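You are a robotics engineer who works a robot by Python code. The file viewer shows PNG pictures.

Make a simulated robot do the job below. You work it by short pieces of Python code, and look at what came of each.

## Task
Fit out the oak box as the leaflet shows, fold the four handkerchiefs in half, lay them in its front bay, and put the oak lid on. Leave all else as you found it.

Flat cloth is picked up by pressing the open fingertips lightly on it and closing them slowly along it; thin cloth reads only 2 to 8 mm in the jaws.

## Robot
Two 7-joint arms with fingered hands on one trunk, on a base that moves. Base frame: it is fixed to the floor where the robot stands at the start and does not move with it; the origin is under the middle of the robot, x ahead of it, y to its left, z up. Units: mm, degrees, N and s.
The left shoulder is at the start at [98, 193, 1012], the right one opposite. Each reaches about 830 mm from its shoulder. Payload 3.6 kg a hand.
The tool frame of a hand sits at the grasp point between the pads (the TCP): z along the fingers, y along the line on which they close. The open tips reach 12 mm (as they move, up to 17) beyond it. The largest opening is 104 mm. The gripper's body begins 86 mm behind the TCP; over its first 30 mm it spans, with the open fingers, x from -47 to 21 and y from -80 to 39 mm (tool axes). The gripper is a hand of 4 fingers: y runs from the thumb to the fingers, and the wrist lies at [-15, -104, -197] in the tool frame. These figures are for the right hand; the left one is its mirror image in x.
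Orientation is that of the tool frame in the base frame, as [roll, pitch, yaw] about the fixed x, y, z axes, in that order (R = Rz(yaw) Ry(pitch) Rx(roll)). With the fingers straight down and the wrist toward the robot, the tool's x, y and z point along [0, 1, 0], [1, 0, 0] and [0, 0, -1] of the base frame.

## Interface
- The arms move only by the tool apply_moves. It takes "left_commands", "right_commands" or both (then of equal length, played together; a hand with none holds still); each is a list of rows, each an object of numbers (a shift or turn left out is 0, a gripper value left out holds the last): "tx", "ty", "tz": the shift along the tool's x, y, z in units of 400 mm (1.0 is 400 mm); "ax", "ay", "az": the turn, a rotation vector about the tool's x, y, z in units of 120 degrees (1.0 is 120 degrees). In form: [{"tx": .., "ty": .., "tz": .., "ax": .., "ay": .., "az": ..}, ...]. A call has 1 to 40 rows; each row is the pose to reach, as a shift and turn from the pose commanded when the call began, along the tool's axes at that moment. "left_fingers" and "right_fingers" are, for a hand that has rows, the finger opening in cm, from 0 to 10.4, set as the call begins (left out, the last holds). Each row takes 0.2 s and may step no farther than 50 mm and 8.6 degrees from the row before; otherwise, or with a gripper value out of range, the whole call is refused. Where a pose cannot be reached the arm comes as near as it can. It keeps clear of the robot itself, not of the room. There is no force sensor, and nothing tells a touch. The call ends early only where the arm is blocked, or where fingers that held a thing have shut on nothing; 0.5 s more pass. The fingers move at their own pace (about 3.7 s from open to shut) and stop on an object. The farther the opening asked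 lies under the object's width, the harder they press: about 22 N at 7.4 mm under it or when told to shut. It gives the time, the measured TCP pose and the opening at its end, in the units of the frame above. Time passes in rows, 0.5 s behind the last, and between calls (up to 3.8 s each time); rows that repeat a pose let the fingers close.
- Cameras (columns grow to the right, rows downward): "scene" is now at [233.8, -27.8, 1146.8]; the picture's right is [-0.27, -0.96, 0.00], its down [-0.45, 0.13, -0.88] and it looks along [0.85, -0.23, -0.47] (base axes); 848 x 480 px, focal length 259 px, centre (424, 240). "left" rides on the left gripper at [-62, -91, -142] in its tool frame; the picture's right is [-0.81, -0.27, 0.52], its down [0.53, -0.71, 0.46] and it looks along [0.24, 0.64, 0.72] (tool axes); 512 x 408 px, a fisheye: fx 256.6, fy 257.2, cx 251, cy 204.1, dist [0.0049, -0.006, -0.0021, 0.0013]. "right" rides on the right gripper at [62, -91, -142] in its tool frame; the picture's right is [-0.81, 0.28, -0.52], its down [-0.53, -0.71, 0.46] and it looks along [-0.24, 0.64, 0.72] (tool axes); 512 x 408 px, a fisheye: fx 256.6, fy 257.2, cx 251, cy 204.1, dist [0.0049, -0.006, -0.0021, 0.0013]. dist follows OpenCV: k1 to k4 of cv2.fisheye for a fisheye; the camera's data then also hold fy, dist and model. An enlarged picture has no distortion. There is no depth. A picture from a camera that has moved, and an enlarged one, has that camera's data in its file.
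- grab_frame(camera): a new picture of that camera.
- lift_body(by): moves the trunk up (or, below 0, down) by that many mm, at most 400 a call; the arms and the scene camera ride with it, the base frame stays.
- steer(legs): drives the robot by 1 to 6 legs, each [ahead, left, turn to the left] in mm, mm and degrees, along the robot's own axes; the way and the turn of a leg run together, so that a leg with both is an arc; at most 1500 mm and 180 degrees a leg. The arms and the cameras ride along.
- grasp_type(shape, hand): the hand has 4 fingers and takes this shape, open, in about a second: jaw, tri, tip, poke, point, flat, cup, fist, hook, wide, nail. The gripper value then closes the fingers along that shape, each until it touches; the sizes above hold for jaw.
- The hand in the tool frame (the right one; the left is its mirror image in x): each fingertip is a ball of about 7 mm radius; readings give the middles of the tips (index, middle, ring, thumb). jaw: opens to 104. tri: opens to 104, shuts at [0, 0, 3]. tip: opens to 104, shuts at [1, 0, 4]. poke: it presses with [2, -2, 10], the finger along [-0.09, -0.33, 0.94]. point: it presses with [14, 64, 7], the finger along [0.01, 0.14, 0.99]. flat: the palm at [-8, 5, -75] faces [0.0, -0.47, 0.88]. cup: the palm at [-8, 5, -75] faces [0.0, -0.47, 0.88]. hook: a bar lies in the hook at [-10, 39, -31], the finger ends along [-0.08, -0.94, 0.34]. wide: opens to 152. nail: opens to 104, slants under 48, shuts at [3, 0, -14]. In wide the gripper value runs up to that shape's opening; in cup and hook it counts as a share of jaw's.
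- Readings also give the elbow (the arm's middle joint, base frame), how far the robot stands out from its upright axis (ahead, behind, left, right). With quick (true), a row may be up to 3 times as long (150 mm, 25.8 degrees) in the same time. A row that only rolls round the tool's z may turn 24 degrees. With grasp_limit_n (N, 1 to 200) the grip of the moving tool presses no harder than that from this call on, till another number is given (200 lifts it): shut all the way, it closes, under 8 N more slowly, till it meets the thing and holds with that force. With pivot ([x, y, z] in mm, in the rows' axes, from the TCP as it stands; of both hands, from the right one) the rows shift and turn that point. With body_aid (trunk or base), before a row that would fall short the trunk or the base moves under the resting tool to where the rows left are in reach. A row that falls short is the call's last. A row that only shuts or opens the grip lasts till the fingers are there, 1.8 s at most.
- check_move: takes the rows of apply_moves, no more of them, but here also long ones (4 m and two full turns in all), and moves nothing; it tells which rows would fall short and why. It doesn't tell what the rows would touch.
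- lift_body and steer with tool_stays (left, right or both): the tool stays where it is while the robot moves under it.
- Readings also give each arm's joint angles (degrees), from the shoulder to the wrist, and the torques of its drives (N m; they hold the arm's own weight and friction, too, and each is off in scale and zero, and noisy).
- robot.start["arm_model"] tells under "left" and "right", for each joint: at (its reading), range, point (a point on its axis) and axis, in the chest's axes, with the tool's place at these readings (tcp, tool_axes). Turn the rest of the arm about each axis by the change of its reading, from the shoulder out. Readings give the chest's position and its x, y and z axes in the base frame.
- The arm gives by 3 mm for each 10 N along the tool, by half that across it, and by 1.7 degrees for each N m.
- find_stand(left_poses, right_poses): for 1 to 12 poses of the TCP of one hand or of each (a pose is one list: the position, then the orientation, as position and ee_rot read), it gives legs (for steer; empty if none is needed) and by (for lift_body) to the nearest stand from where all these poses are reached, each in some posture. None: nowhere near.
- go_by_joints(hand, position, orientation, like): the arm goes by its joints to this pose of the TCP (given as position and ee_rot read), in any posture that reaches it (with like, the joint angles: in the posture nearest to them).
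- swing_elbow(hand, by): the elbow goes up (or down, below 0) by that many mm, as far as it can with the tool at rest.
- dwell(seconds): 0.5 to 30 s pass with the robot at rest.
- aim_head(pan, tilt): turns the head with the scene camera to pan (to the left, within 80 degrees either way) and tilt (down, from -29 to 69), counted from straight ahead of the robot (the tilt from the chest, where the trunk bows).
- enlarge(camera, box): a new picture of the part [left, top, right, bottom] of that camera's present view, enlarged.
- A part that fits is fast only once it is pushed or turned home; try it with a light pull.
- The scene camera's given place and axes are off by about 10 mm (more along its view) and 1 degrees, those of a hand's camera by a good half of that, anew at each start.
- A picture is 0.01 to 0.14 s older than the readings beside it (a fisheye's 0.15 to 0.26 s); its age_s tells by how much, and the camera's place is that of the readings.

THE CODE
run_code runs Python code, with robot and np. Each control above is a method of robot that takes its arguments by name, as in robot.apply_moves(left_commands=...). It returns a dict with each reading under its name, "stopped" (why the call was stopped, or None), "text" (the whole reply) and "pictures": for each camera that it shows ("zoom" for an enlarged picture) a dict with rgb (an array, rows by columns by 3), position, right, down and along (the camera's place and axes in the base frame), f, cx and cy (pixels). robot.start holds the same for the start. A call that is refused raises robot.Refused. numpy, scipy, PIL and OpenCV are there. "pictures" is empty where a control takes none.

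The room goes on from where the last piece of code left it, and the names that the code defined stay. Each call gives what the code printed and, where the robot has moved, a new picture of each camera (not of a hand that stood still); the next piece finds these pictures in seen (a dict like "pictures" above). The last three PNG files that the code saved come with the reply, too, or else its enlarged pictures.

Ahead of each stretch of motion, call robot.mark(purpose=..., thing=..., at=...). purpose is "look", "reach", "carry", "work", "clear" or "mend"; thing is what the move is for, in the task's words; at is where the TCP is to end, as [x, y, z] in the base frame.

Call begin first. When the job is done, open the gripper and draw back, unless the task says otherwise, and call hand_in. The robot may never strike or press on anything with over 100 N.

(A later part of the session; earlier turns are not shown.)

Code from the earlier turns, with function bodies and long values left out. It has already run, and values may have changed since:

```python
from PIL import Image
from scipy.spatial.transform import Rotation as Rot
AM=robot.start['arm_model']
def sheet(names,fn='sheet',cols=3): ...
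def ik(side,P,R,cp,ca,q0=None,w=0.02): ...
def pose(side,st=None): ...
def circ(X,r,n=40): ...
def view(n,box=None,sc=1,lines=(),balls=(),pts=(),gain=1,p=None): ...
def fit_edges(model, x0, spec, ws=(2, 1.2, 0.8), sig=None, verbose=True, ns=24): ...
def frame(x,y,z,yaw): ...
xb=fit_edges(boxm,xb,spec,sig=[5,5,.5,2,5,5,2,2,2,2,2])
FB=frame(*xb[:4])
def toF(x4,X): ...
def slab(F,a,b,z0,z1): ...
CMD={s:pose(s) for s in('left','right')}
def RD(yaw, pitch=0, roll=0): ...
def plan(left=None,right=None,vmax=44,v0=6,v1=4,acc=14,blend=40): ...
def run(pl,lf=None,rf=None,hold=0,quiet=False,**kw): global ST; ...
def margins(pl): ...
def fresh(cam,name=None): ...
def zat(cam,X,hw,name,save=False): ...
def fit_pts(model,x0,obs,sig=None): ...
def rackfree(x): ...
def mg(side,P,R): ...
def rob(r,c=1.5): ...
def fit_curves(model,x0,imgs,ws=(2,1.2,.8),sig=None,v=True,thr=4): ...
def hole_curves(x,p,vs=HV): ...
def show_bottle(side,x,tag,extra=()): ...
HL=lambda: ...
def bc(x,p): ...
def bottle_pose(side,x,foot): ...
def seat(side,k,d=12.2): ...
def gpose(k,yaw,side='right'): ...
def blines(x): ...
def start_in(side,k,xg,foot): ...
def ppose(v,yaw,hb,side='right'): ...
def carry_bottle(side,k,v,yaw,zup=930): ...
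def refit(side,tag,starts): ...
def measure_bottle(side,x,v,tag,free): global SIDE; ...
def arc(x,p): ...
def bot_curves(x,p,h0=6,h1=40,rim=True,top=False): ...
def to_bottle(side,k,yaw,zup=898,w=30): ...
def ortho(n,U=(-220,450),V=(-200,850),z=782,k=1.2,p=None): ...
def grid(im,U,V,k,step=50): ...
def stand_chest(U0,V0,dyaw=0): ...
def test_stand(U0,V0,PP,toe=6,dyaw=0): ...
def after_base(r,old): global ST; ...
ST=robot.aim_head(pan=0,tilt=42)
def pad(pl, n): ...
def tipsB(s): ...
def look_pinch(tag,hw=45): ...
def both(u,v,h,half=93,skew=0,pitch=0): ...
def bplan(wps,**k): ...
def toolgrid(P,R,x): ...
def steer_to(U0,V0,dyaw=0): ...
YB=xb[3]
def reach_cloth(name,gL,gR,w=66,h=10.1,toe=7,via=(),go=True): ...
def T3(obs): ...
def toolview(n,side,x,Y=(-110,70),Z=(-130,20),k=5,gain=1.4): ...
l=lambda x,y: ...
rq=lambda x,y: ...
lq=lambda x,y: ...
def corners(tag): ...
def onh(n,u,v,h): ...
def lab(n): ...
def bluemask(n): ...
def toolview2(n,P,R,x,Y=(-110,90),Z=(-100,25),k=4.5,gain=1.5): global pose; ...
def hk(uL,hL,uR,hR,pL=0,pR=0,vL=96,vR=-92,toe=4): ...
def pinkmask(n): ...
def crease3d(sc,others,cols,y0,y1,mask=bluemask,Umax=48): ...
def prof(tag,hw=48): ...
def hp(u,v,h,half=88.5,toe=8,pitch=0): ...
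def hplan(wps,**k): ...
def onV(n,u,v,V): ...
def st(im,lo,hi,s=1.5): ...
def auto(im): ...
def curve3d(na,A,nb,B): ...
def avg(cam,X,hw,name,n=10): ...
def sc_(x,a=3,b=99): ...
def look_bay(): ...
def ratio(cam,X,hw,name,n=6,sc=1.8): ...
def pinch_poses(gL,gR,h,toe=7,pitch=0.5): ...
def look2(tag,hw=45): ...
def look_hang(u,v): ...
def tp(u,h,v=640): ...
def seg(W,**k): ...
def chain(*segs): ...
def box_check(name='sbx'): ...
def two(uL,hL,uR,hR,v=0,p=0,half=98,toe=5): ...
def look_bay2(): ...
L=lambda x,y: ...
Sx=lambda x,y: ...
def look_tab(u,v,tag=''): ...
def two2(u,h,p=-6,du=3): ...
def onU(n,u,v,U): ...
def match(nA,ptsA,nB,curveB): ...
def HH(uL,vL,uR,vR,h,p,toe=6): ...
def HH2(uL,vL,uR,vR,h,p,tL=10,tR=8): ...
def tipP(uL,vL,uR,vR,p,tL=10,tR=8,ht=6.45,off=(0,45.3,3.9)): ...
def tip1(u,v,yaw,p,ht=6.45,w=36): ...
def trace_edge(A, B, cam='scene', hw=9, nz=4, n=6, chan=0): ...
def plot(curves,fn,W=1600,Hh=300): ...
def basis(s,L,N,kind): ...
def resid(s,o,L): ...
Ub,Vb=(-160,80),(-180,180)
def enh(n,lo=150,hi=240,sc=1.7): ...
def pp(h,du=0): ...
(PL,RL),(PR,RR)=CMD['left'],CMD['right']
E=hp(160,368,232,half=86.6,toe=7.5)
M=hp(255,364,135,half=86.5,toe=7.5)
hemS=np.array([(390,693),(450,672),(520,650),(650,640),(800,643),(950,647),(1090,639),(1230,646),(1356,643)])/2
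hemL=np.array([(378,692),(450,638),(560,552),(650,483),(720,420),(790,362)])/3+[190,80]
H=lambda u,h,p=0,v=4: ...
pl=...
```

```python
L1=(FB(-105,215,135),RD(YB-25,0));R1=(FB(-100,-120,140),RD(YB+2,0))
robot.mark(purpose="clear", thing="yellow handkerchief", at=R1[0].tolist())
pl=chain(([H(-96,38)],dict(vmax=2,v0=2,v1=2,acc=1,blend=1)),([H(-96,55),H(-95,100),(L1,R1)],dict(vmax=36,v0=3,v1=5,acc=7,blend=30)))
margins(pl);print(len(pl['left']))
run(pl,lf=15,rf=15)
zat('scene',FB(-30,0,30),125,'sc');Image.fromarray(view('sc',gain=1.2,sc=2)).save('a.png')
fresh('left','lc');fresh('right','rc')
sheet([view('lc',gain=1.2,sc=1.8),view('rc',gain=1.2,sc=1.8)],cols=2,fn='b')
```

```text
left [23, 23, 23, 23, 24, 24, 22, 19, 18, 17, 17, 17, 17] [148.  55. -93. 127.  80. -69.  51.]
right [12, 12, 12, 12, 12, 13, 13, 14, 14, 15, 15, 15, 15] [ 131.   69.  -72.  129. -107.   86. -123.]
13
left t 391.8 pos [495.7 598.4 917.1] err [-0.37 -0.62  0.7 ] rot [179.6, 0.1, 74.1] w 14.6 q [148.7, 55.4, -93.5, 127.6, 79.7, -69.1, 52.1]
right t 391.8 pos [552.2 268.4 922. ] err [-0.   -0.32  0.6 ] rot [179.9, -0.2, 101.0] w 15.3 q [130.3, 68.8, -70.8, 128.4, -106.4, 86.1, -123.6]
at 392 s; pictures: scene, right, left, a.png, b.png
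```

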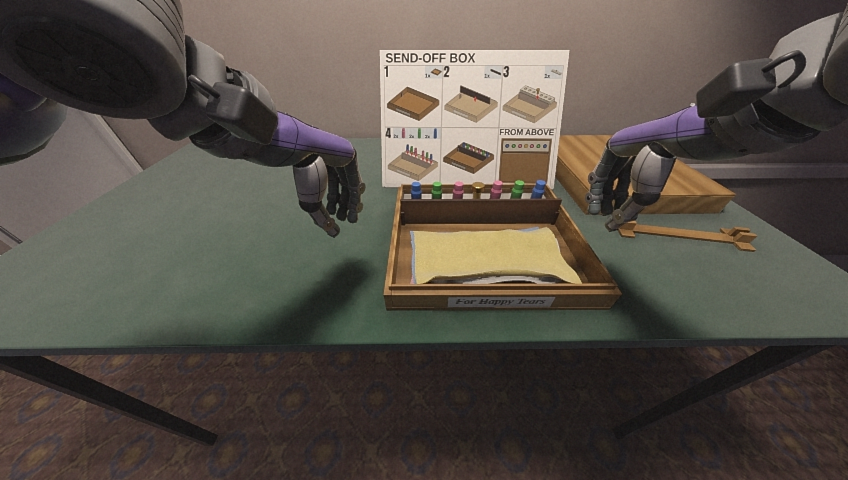

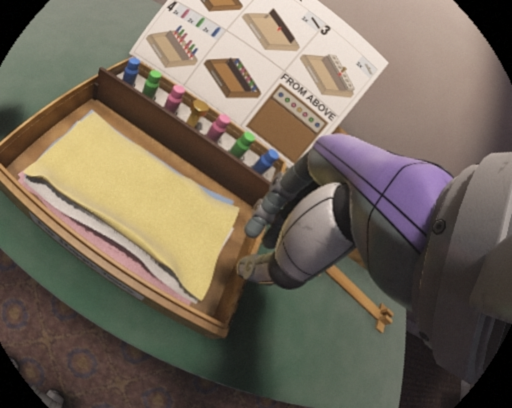

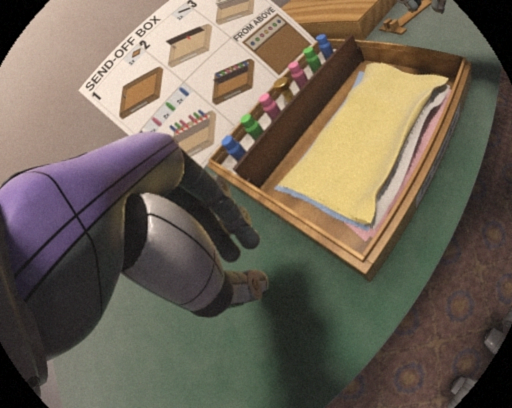

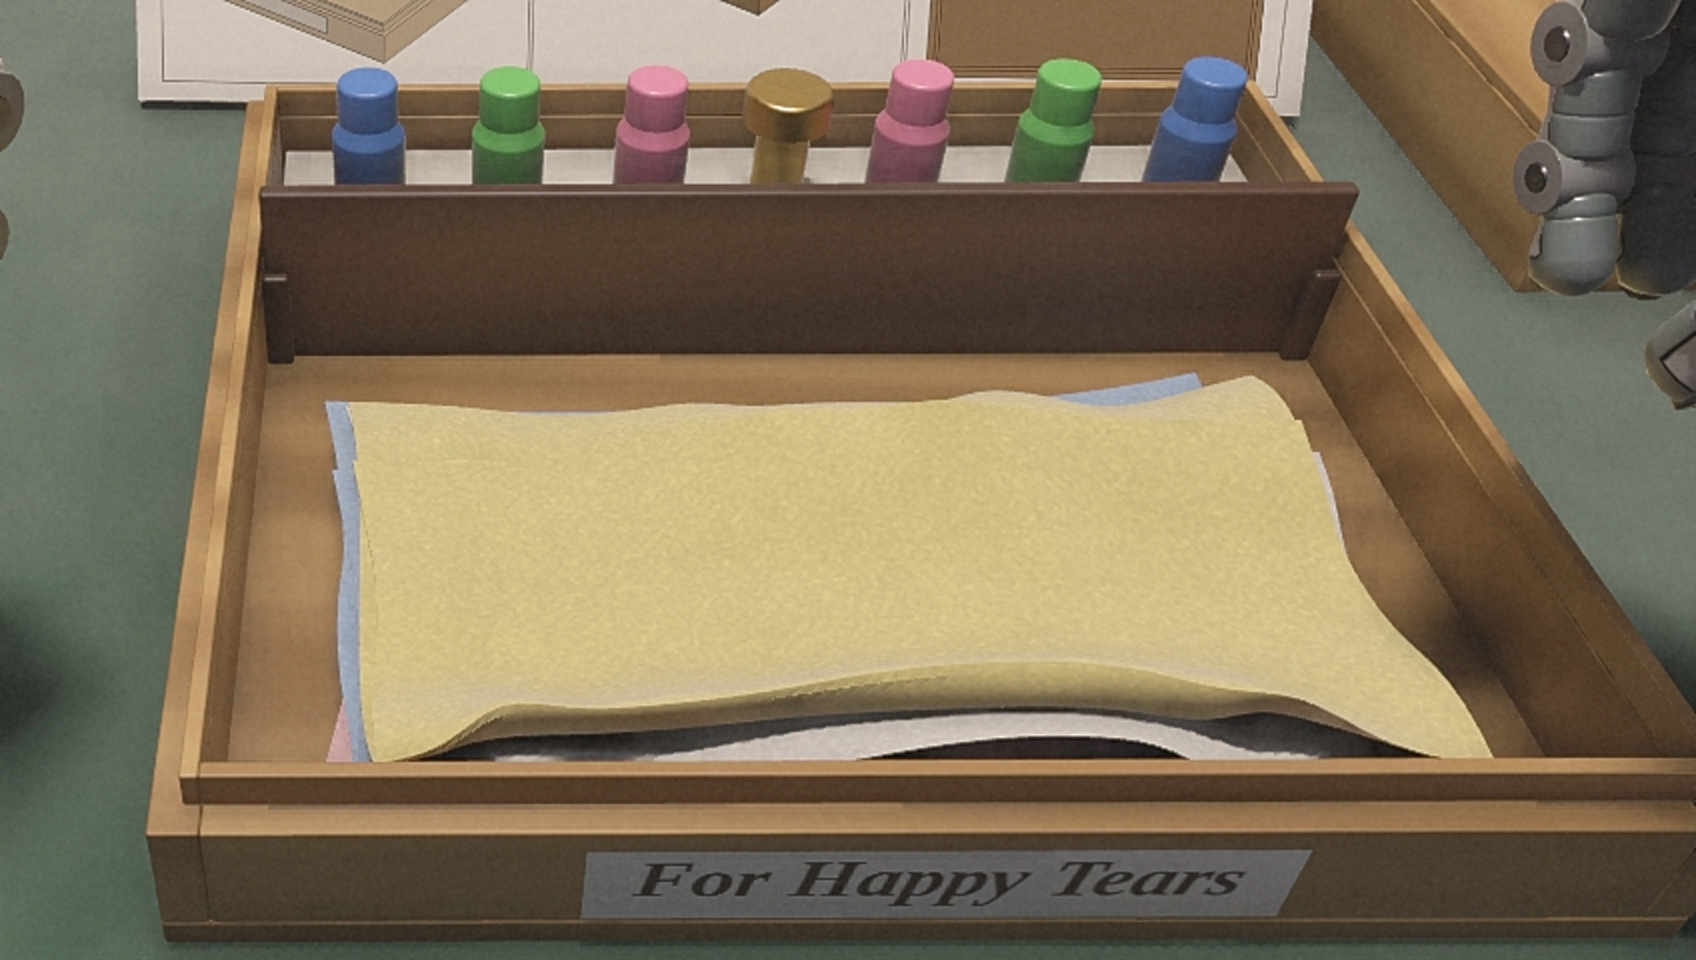

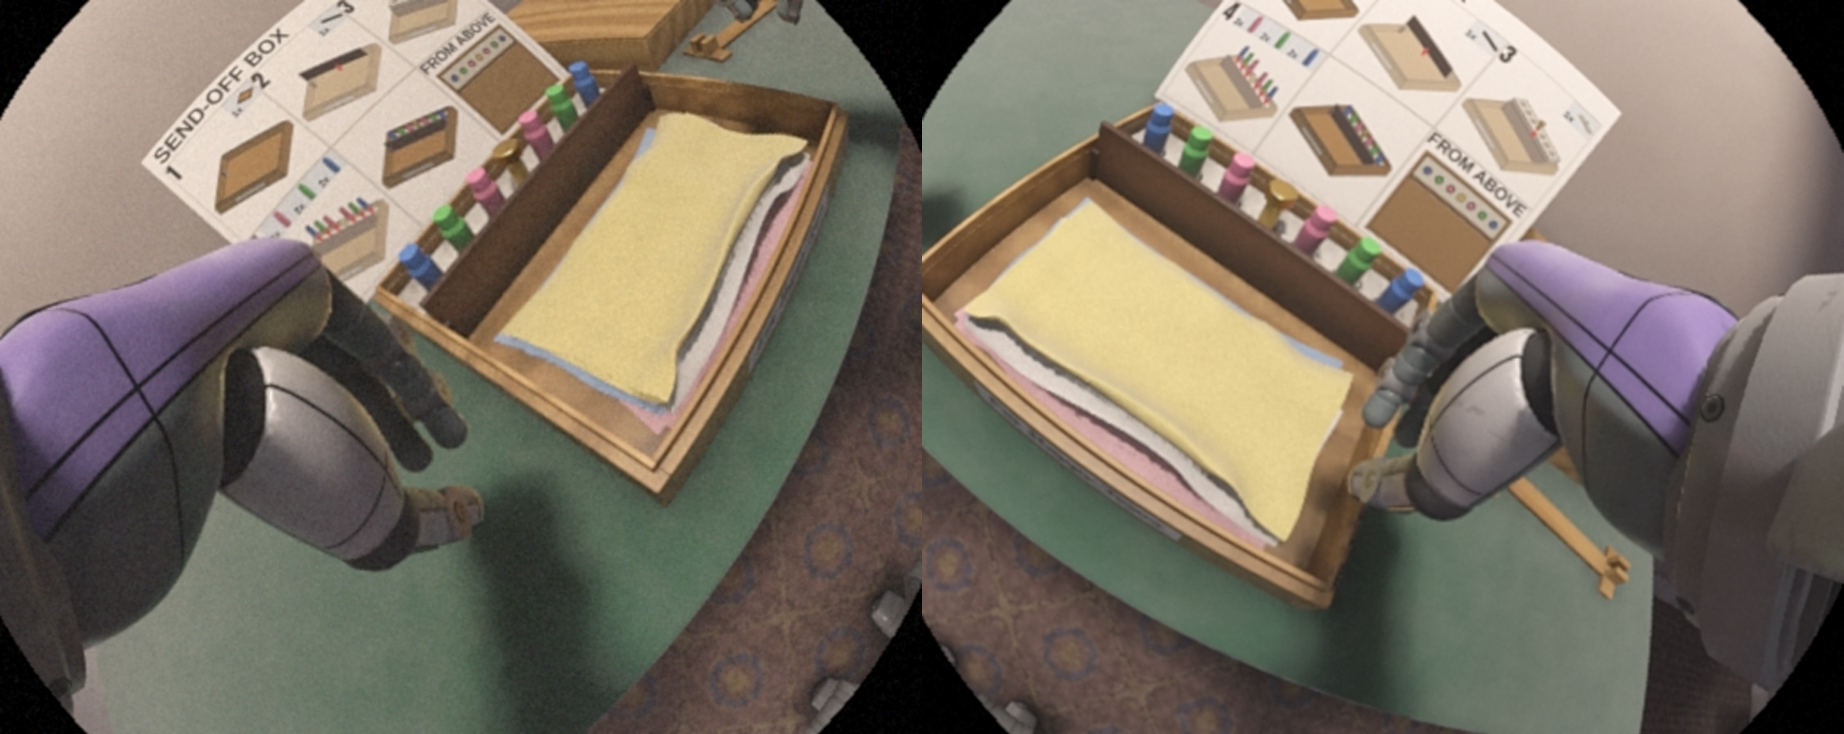

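```python
avg('left',FB(-45,125,12),80,'z3',n=4);avg('right',FB(-45,-125,15),80,'z4',n=4)
sheet([view('z3',sc=1.8),view('z4',sc=1.8)],cols=2,fn='a')
print(toF(xb,np.array([948,62,867.])))
```

```text
[ 259.56 -384.77   85.6 ]
at 392 s; pictures: a.png
```

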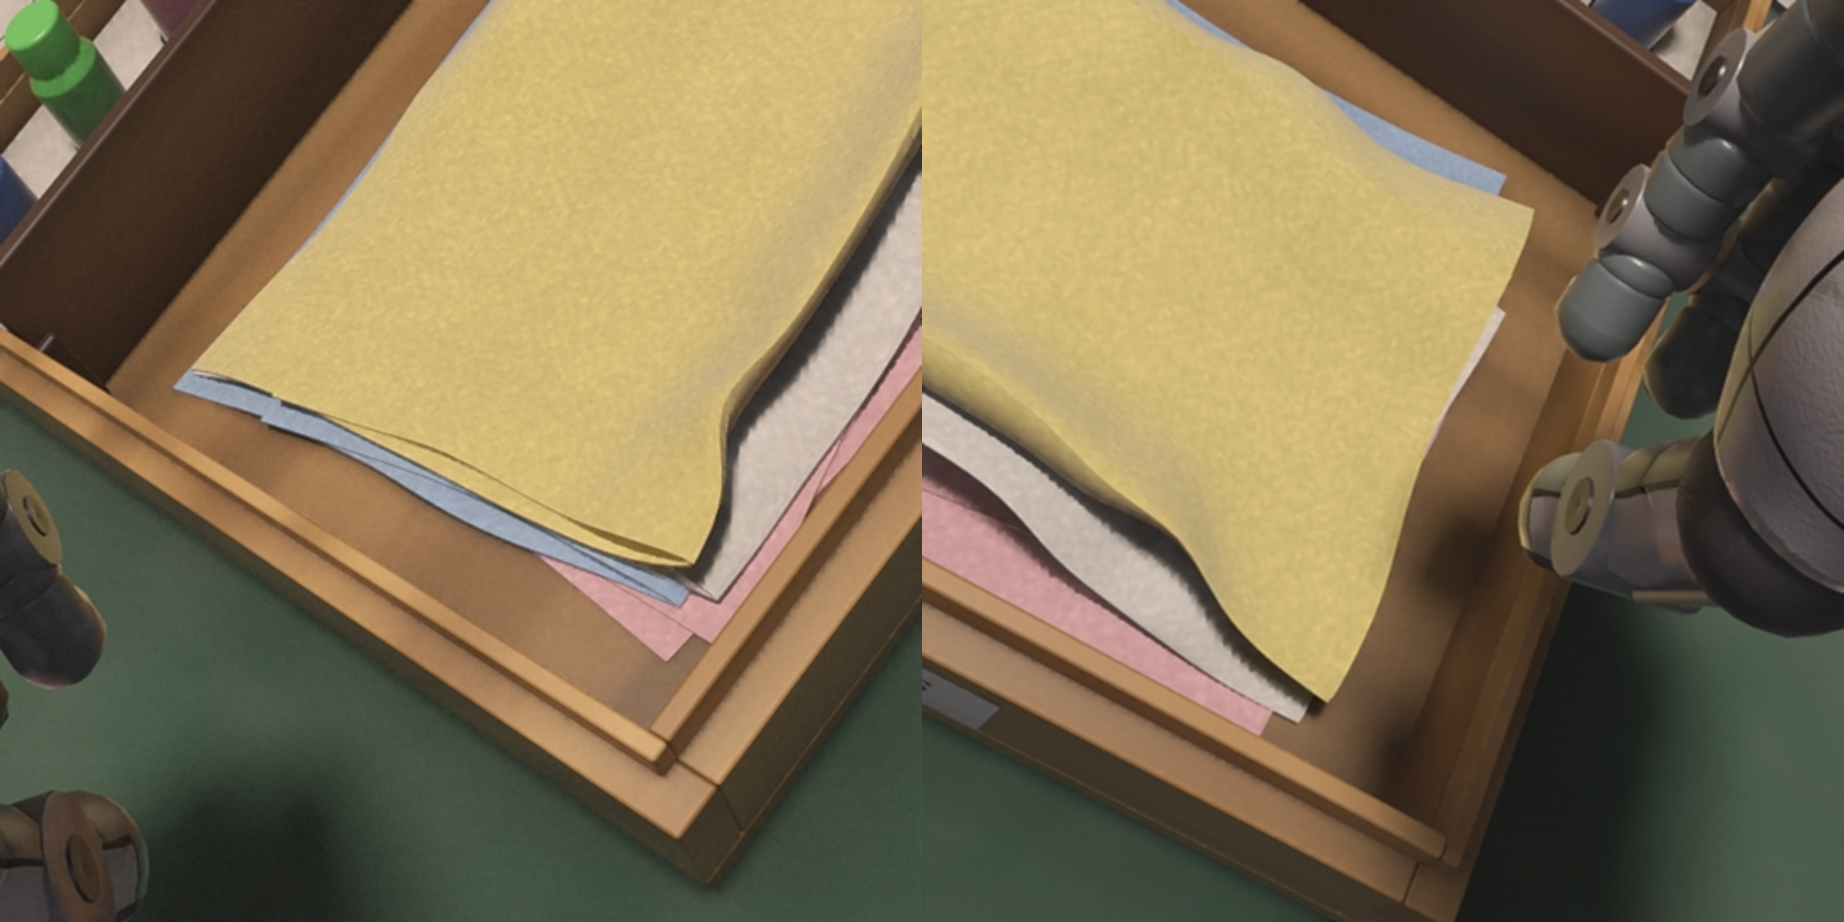

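```python
fresh('scene','s0');print('feet',onh('s0',620,432,-781.4),onh('s0',214,441,-781.4),'edge',onh('s0',424,345,0.))
def lidpath(y0,turn=90,p=0):
    return [(FB(260,-385,82),RD(YB+y0,p)),(FB(255,-385,150),RD(YB+y0,p)),(FB(90,-340,190),RD(YB+y0+turn*.2,p)),(FB(20,-170,190),RD(YB+y0+turn*.6,p)),(FB(0,0,190),RD(YB+y0+turn,p)),(FB(0,0,119),RD(YB+y0+turn,p))]
res=[]
for U0 in(-490,-460):
  for V0 in(-300,-220,-150,-80):
    cp,ca=stand_chest(U0,V0)
    for y0 in(-40,-25,-10):
        q=ST['right_joint angles'];m=[]
        for P,R in lidpath(y0):
            q,ep,er,mg=ik('right',P,R,cp,ca,q);m.append(round(mg) if ep<1 else -round(ep))
        res.append((min(m),U0,V0,y0,m))
for r in sorted(res,reverse=True)[:12]:print(r)
print(AM['right']['range'])
```

```text
feet [-136.8 -578.6 -781.4] [-160.6  841.8 -781.4] edge [-199.4  109.8    0. ]
(17, -460, -150, -25, [35, 29, 19, 25, 17, 19])
(17, -490, -80, -40, [36, 31, 17, 25, 28, 31])
(15, -460, -80, -40, [31, 26, 15, 19, 33, 28])
(15, -460, -220, -25, [32, 26, 15, 25, 17, 20])
(14, -460, -80, -25, [39, 33, 23, 21, 14, 16])
(13, -490, -150, -40, [32, 27, 13, 21, 30, 33])
(11, -490, -150, -25, [39, 33, 22, 30, 11, 13])
(11, -490, -220, -25, [36, 31, 18, 28, 11, 13])
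(10, -460, -150, -40, [27, 22, 10, 19, 32, 33])
(10, -490, -220, -40, [30, 25, 10, 20, 19, 21])
(9, -490, -80, -25, [40, 35, 26, 27, 9, 10])
(6, -460, -220, -40, [24, 19, 6, 16, 19, 21])
[[-66.0, 170.0], [-23.0, 147.0], [-147.0, 147.0], [2.0, 144.0], [-164.0, 164.0], [-115.0, 115.0], [-172.0, 172.0]]
at 392 s; pictures: none, as the robot has not moved
```

```python
robot.mark(purpose="reach", thing="oak lid", at=FB(260,-385,82).tolist())
steer_to(-463,-140)
r=robot.grasp_type(shape='tri',hand='right');ST=r;print(r['right_width'],r['right_shape'],r['stopped'])
fresh('scene','s0');fresh('right','rc');fresh('left','lc')
zat('scene',FB(260,-385,40),130,'sl');Image.fromarray(view('sl',sc=2)).save('a.png')
```

```text
t 394.6 base [192.8, 194.8, 9.1] [-466.48 -138.13 -781.4 ] None {'left': array([ 23.53, -25.89, 135.1 ]), 'right': array([  28.46, -360.47,  140.  ])}
96.9 tri None
at 398 s; pictures: scene, right, left, a.png
```

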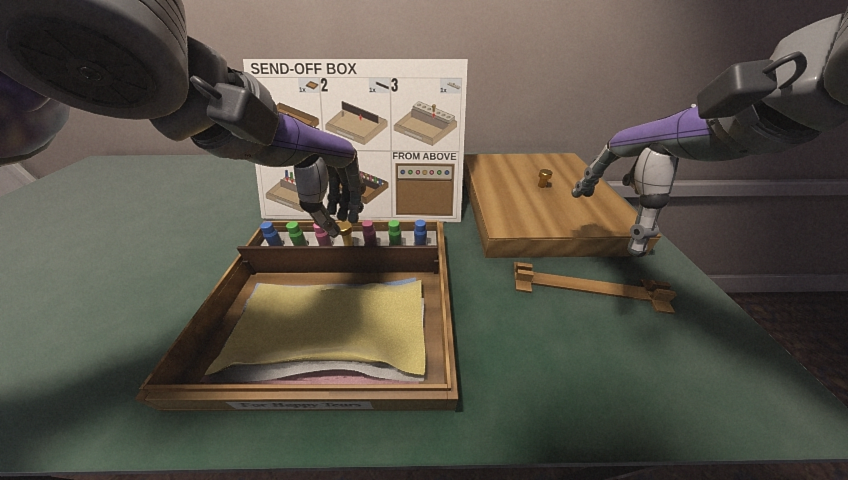

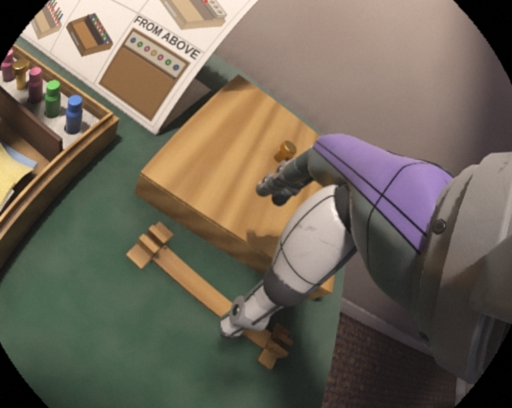

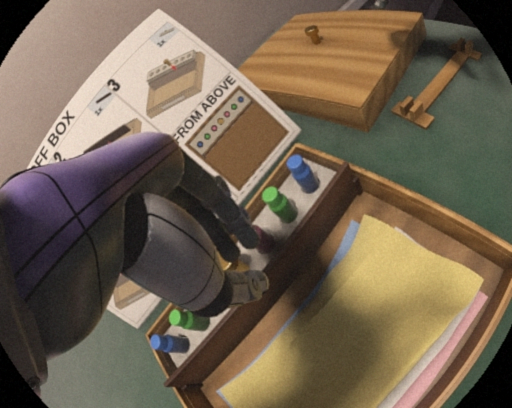

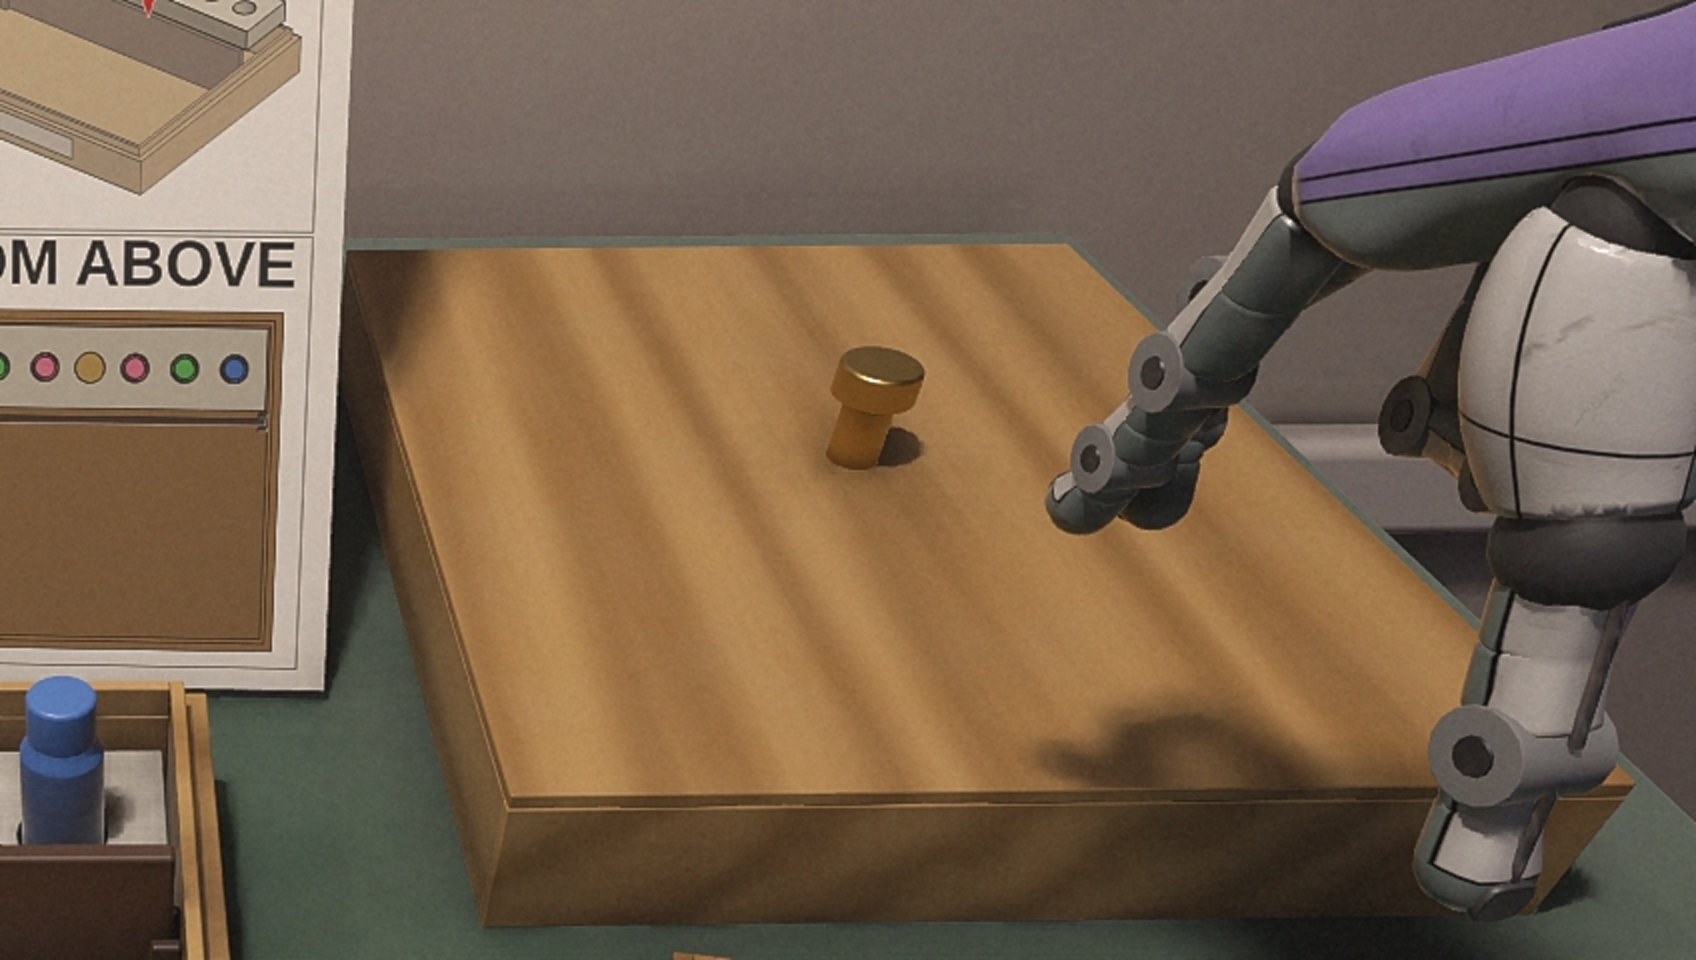

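```python
zat('right',FB(230,-370,40),120,'rl');zat('left',FB(240,-380,40),105,'ll')
def lidm(x):
    c=FB(x[0],x[1],0);return slab(frame(c[0],c[1],xb[2],YB+x[2]),x[3],x[4],0,x[5])
def lp(x,k):
    M=lidm(x);return {'FL':M['vFL'][1],'FR':M['vFR'][1],'BL':M['vBL'][1],'BR':M['vBR'][1],'fl':M['vFL'][0],'fr':M['vFR'][0]}[k]
xl=fit_pts(lp,[260,-385,0.6,165,145,46],[('sl','FL',(511/2,797/2)),('sl','FR',(1635/2,785/2)),('sl','BL',(347/2,251/2)),('sl','BR',(1069/2,243/2)),('sl','fl',(486/2,927/2))]);print(xl)
xl=fit_edges(lidm,xl,{'sl':[('tF',.03,.78),'tB',('tL',.05,.8),('tR',.8,.97),('tR',.25,.45),('bF',.03,.8),('bL',.03,.8),'vFL'],'rl':[('tF',.05,.5),('bF',.05,.5),('tL',.05,.6),('tB',.05,.3)],'ll':['tF','bF',('tL',.05,.6),('bL',.05,.6),'tR']},ws=(2.5,1.5,1));print(xl.round(2))
L=list(lidm(xl).values())
sheet([view('rl',lines=L,sc=1.8),view('ll',lines=L,sc=1.8)],cols=2,fn='b')
X=FB(xl[0],xl[1],70)
zat('scene',X,22,'sk');zat('right',X,24,'rk');zat('left',X,24,'lk');sheet([view(n,gain=1.2) for n in('sk','rk','lk')],fn='a');im=Image.open('a.png');im.crop((150,0,2100,512)).save('a.png')
```

```text
res [ 0.7 -0.2  0.6 -0.1  0.6  0.  -1.   0.9 -1.1 -0.3]
[ 258.14 -384.17    0.63  165.55  145.12   47.83]
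sl:tF n24 -0.46/0.09 | sl:tB n24 -0.10/0.07 | sl:tL n24 -0.00/0.12 | sl:tR n24 -0.07/0.02 | sl:tR n24 0.26/0.03 | sl:bF n22 -0.97/0.15 | sl:bL n24 0.18/0.12 | sl:vFL n24 -0.39/0.07 | rl:tF n24 0.30/0.03 | rl:bF n24 -0.01/0.04 | rl:tL n24 -0.22/0.03 | rl:tB n24 0.15/0.06 | ll:tF n24 0.46/0.06 | ll:bF n24 -0.05/0.14 | ll:tL n24 0.31/0.05 | ll:bL n22 0.64/0.06 | ll:tR n24 -0.31/0.13 | 
[ 259.51 -384.44    0.75  166.01  145.96   47.59]
at 403 s; pictures: b.png, a.png
```

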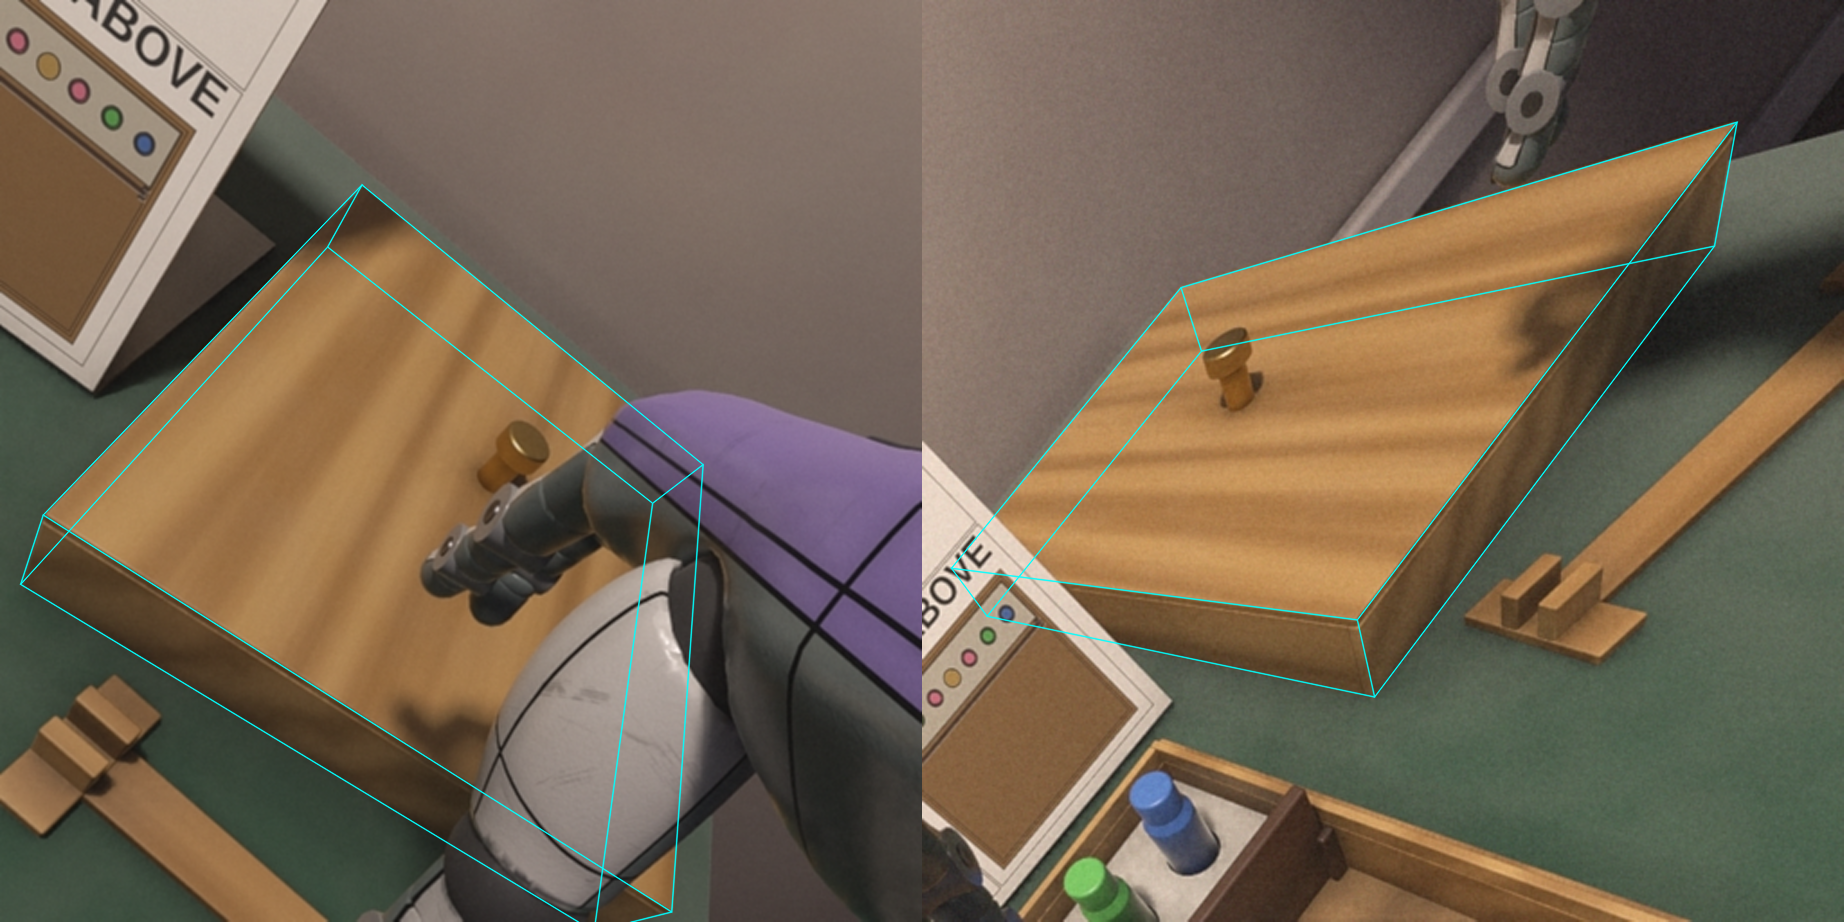

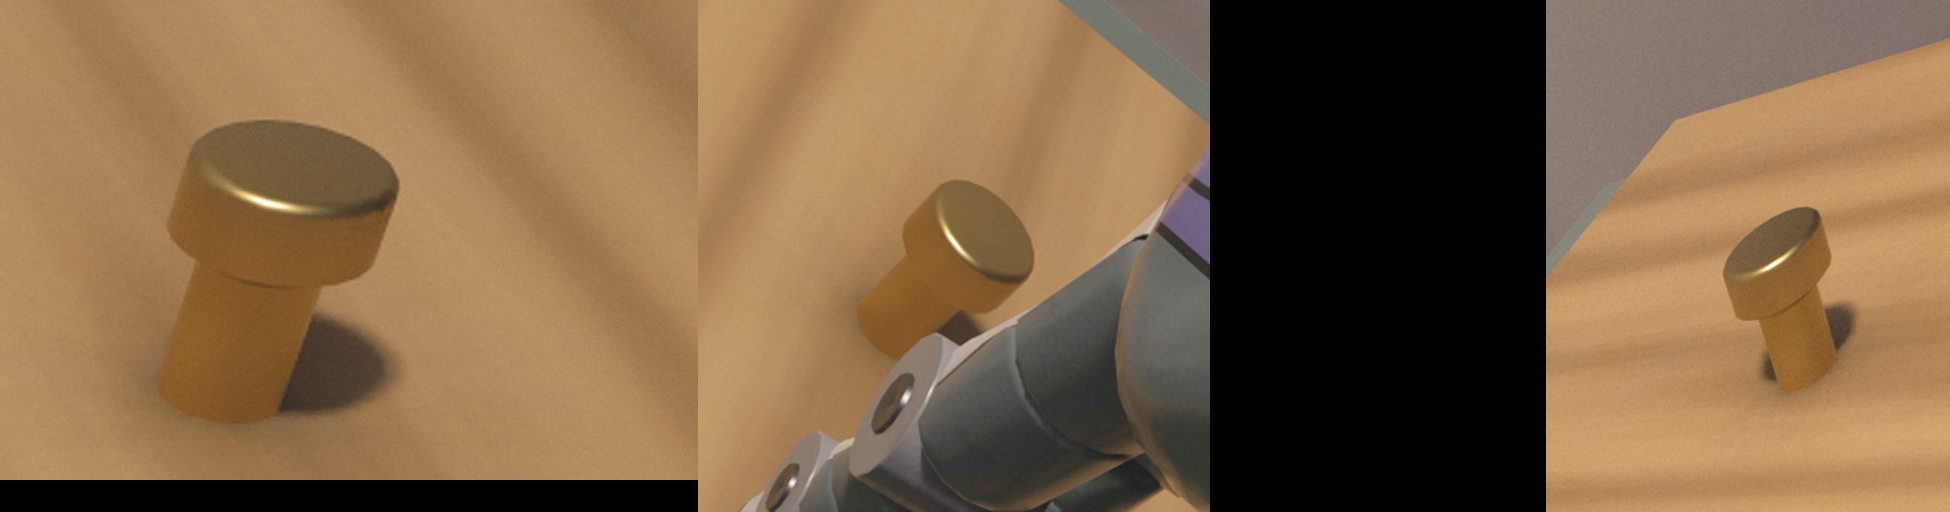

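```python
print('top',T3([('sk',295+150,168),('rk',982-698,231),('lk',1773-1546,243)]))
print('foot',T3([('sk',219+150,391),('rk',893-698,328),('lk',1806-1546,367)]))
c=(xl[0],xl[1])
def knob(ht,r=13,hh=12,rs=8):return [circ(FB(*c,ht),r),circ(FB(*c,ht-hh),r),circ(FB(*c,47.6),rs)]
sheet([view('sk',gain=1.2,lines=knob(87.5),box=(200,0,700,480)),view('rk',gain=1.2,lines=knob(87.5)),view('lk',gain=1.2,lines=knob(87.5))],fn='a')
print(ST['right_fingertips'],pose('right'))
P,R=pose('right');print(((np.array(ST['right_fingertips'])-P)@R).round(1))
```

```text
top (array([ 258.5, -384.1,   81.4]), [0.2, 0.1, 0.2])
foot (array([ 261.7, -386. ,   47.5]), [0.7, 0.1, 0.6])
[[9.2, 56.4, 2.6], [-8.5, 58.3, 4.8], [-24.9, -8.3, -53.4], [0.1, -58.4, 1.9]] (array([716.4,  50. , 921.3]), array([[-0.19,  0.98,  0.  ],
       [ 0.98,  0.19,  0.  ],
       [ 0.  ,  0.  , -1.  ]]))
[[ 138.  -694.6  918. ]
 [ 143.3 -711.6  915.8]
 [  80.8 -740.5  973.7]
 [  27.1 -725.4  918.2]]
at 403 s; pictures: a.png
```

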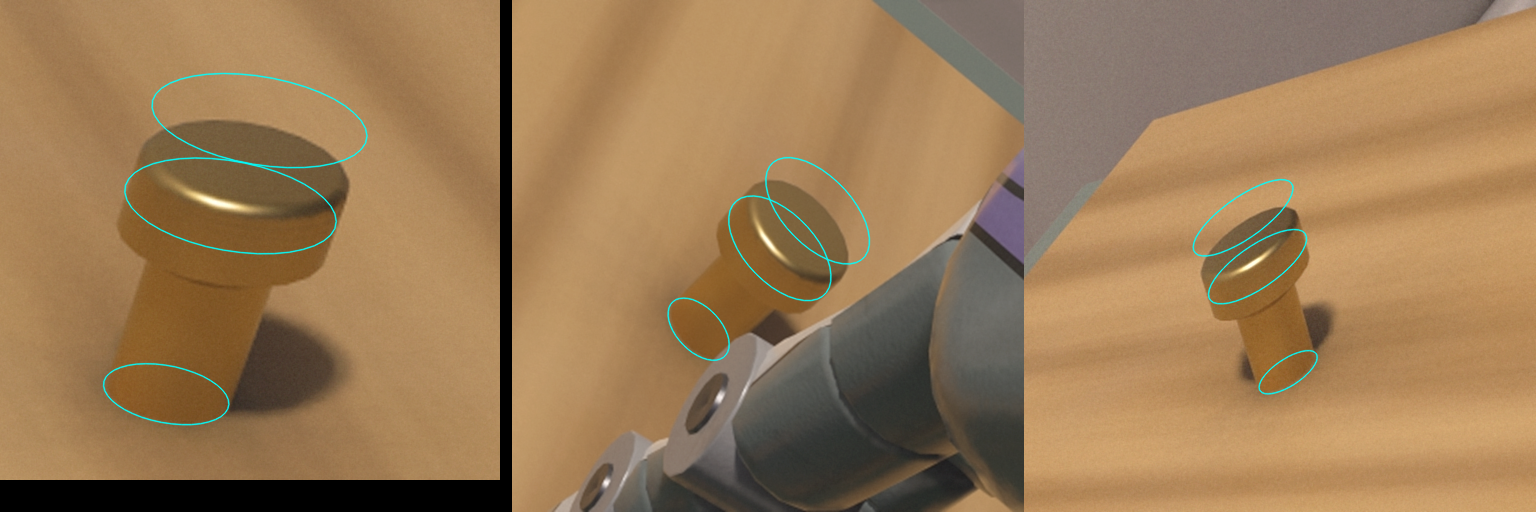

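```python
y0=-27;Rg=RD(YB+y0,0)
K=FB(xl[0]-0.3,xl[1],72.7);Pg=K-Rg@[0.3,2,0]
Lp=(FB(-85,295,60),RD(YB-30,0))
pl=plan(right=[(FB(170,-378,138),RD(YB-18,0)),(Pg+[0,0,45],Rg),(Pg,Rg)],left=[(FB(-40,190,135),RD(YB-28,0)),Lp],vmax=40,v1=3,acc=10,blend=35);margins(pl);print(len(pl['right']))
robot.mark(purpose="reach", thing="oak lid", at=Pg.tolist())
run(pl,rf=44)
print(tipsB('right').round(1).tolist(),ST['right_fingertips'])
zat('scene',K,30,'sk');zat('right',K,60,'rk');fresh('left','lc')
sheet([view('sk',gain=1.2),view('rk',gain=1.2),view('lc')],fn='a');Image.open('a.png').crop((100,0,2210,512)).resize((1900,461)).save('a.png')
```

```text
left [16, 14, 13, 13, 13, 15, 18, 19, 21, 21, 22, 22, 22] [148. 112. -99. 117. 103. -69. -26.]
right [17, 20, 25, 26, 26, 26, 27, 29, 31, 33, 34, 35, 35] [ 126.   35.  -81.   70. -126.   80. -118.]
13
left t 406.7 pos [504.2 680.4 841.6] err [ 0.59 -0.74  0.2 ] rot [179.9, -0.1, 69.0] w 14.6 q [148.0, 112.2, -99.0, 117.2, 103.3, -68.8, -25.7]
right t 406.7 pos [945.5  61.7 853.3] err [-0.11 -0.92 -0.8 ] rot [-179.9, 0.0, 71.8] w 43.9 q [126.0, 35.5, -80.3, 69.9, -126.4, 79.9, -118.4]
[[286.6, -390.7, 68.0], [279.0, -405.7, 68.6], [239.3, -403.5, 126.9], [230.0, -370.7, 68.8]] [[8.1, 29.1, 3.9], [-8.8, 29.1, 3.3], [-24.8, -7.4, -55.0], [0.2, -30.5, 3.2]]
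at 407 s; pictures: scene, right, left, a.png
```

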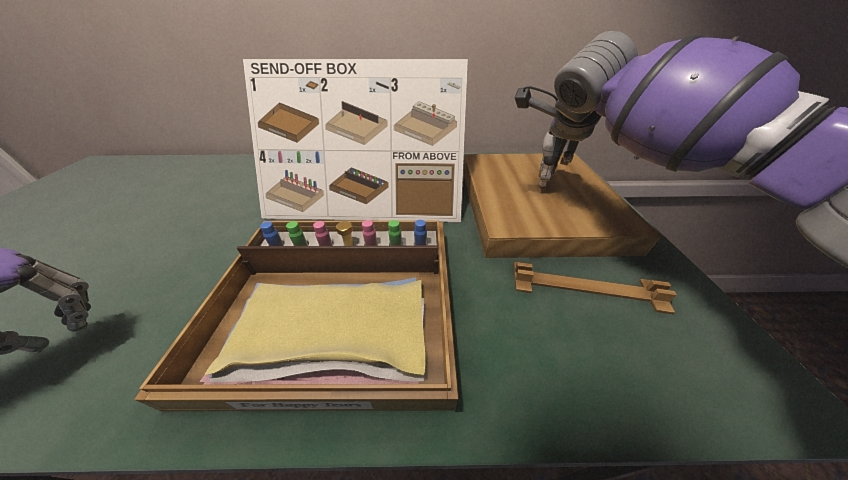

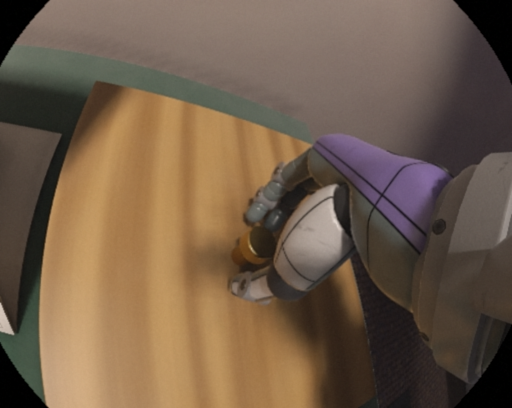

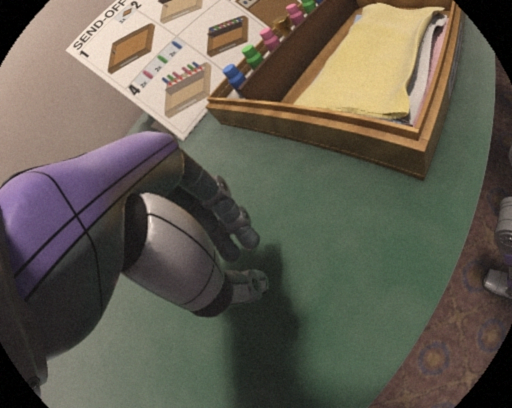

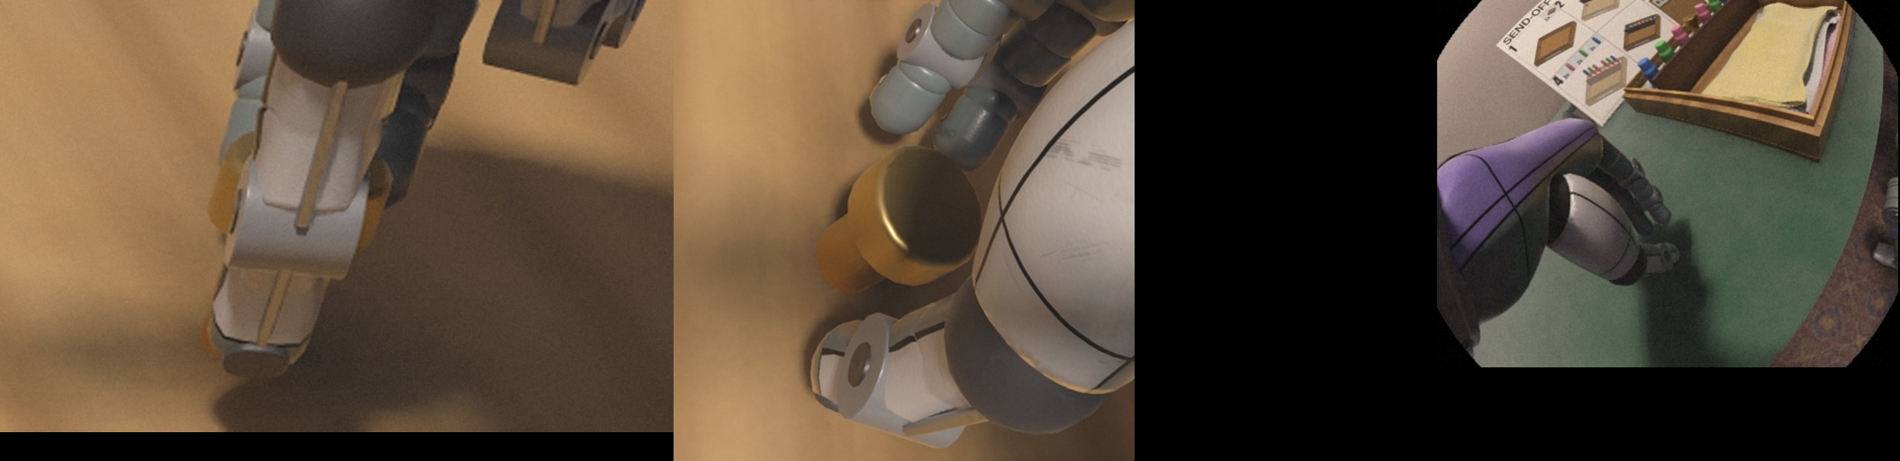

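```python
robot.mark(purpose="reach", thing="oak lid", at=Pg.tolist())
run({'right':[(Pg+[0,0,0.8],Rg)]},rf=0,grasp_limit_n=28,hold=1)
print(tipsB('right').round(1).tolist(),ST['right_fingertips'],ST['right_joint torques'])
zat('scene',K,30,'sk');zat('right',K,60,'rk')
sheet([view('sk',gain=1.2),view('rk',gain=1.2)],fn='a')
```

```text
right t 409.3 pos [946.   62.8 854.5] err [ 0.39  0.18 -0.4 ] rot [-179.9, 0.0, 71.9] w 14.6 q [126.1, 35.3, -80.2, 69.7, -126.3, 80.1, -118.5]
[[272.4, -380.7, 68.8], [263.0, -396.9, 71.3], [242.8, -403.7, 138.1], [247.4, -377.7, 71.7]] [[9.3, 11.8, 4.3], [-9.4, 10.7, 1.8], [-24.6, -4.4, -65.0], [0.7, -11.9, 1.4]] [20.98, -0.02, 7.23, 0.27, -1.12, -0.73, 0.21]
at 409 s; pictures: scene, right, a.png
```

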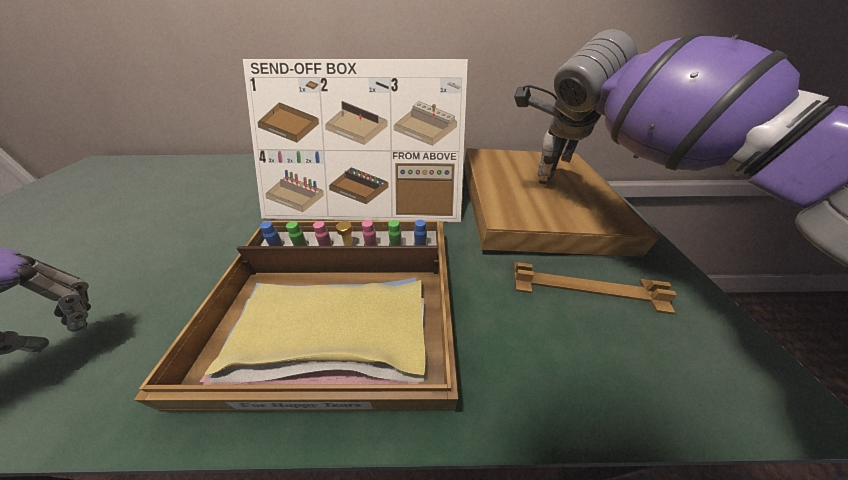

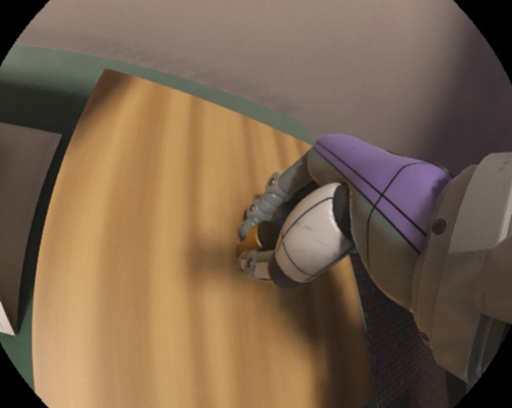

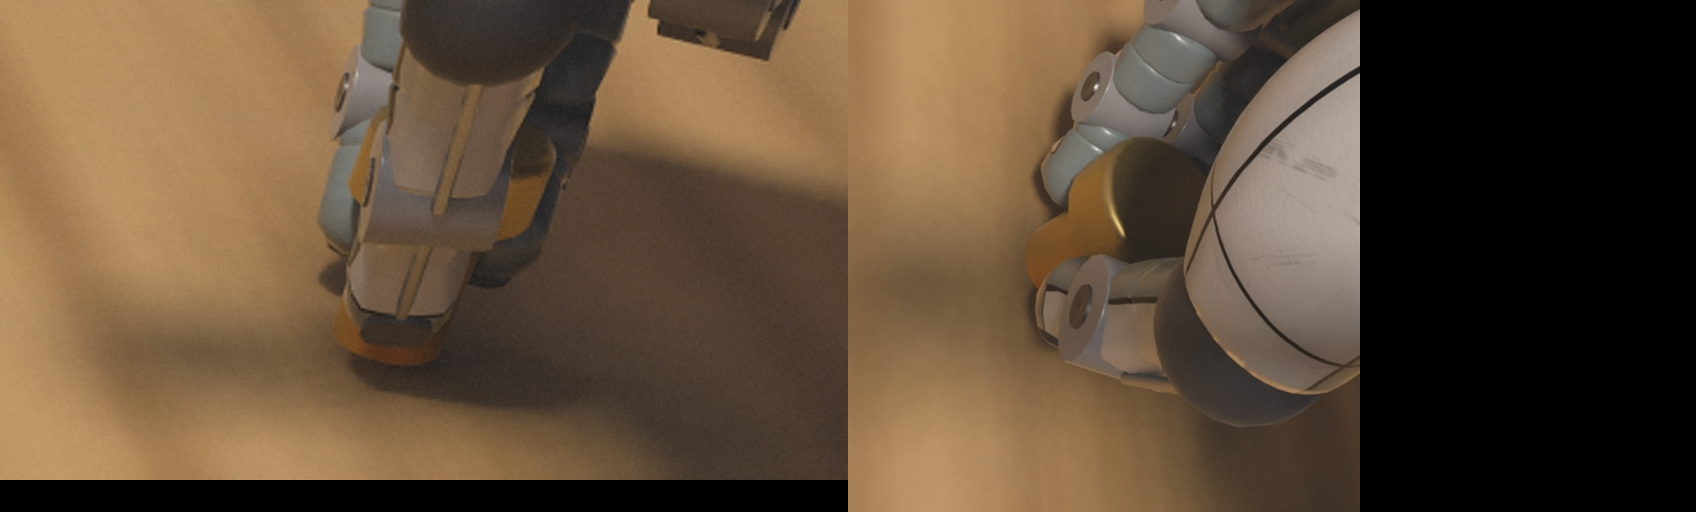

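```python
LA,LB,LH=166.0,146.0,47.6
def lidR(x):return Rot.from_euler('z',YB+x[3],degrees=True).as_matrix()@Rot.from_euler('xy',[x[4],x[5]],degrees=True).as_matrix()
# x: U,V,h of the top centre, yaw, roll(about own x), pitch(about own y); own x along the long side
def lid6(x,sw=False):
    R=lidR(x);o=FB(x[0],x[1],x[2]);F=lambda *a:o+R@np.array(a,float)
    return slab(F,LA,LB,-LH,0)
zat('scene',FB(260,-385,40),130,'sl');fresh('right','rc')
Image.fromarray(view('sl',sc=2)).save('a.png');Image.fromarray(view('rc',sc=3)).save('b.png')
```

```text
at 409 s; pictures: a.png, b.png
```

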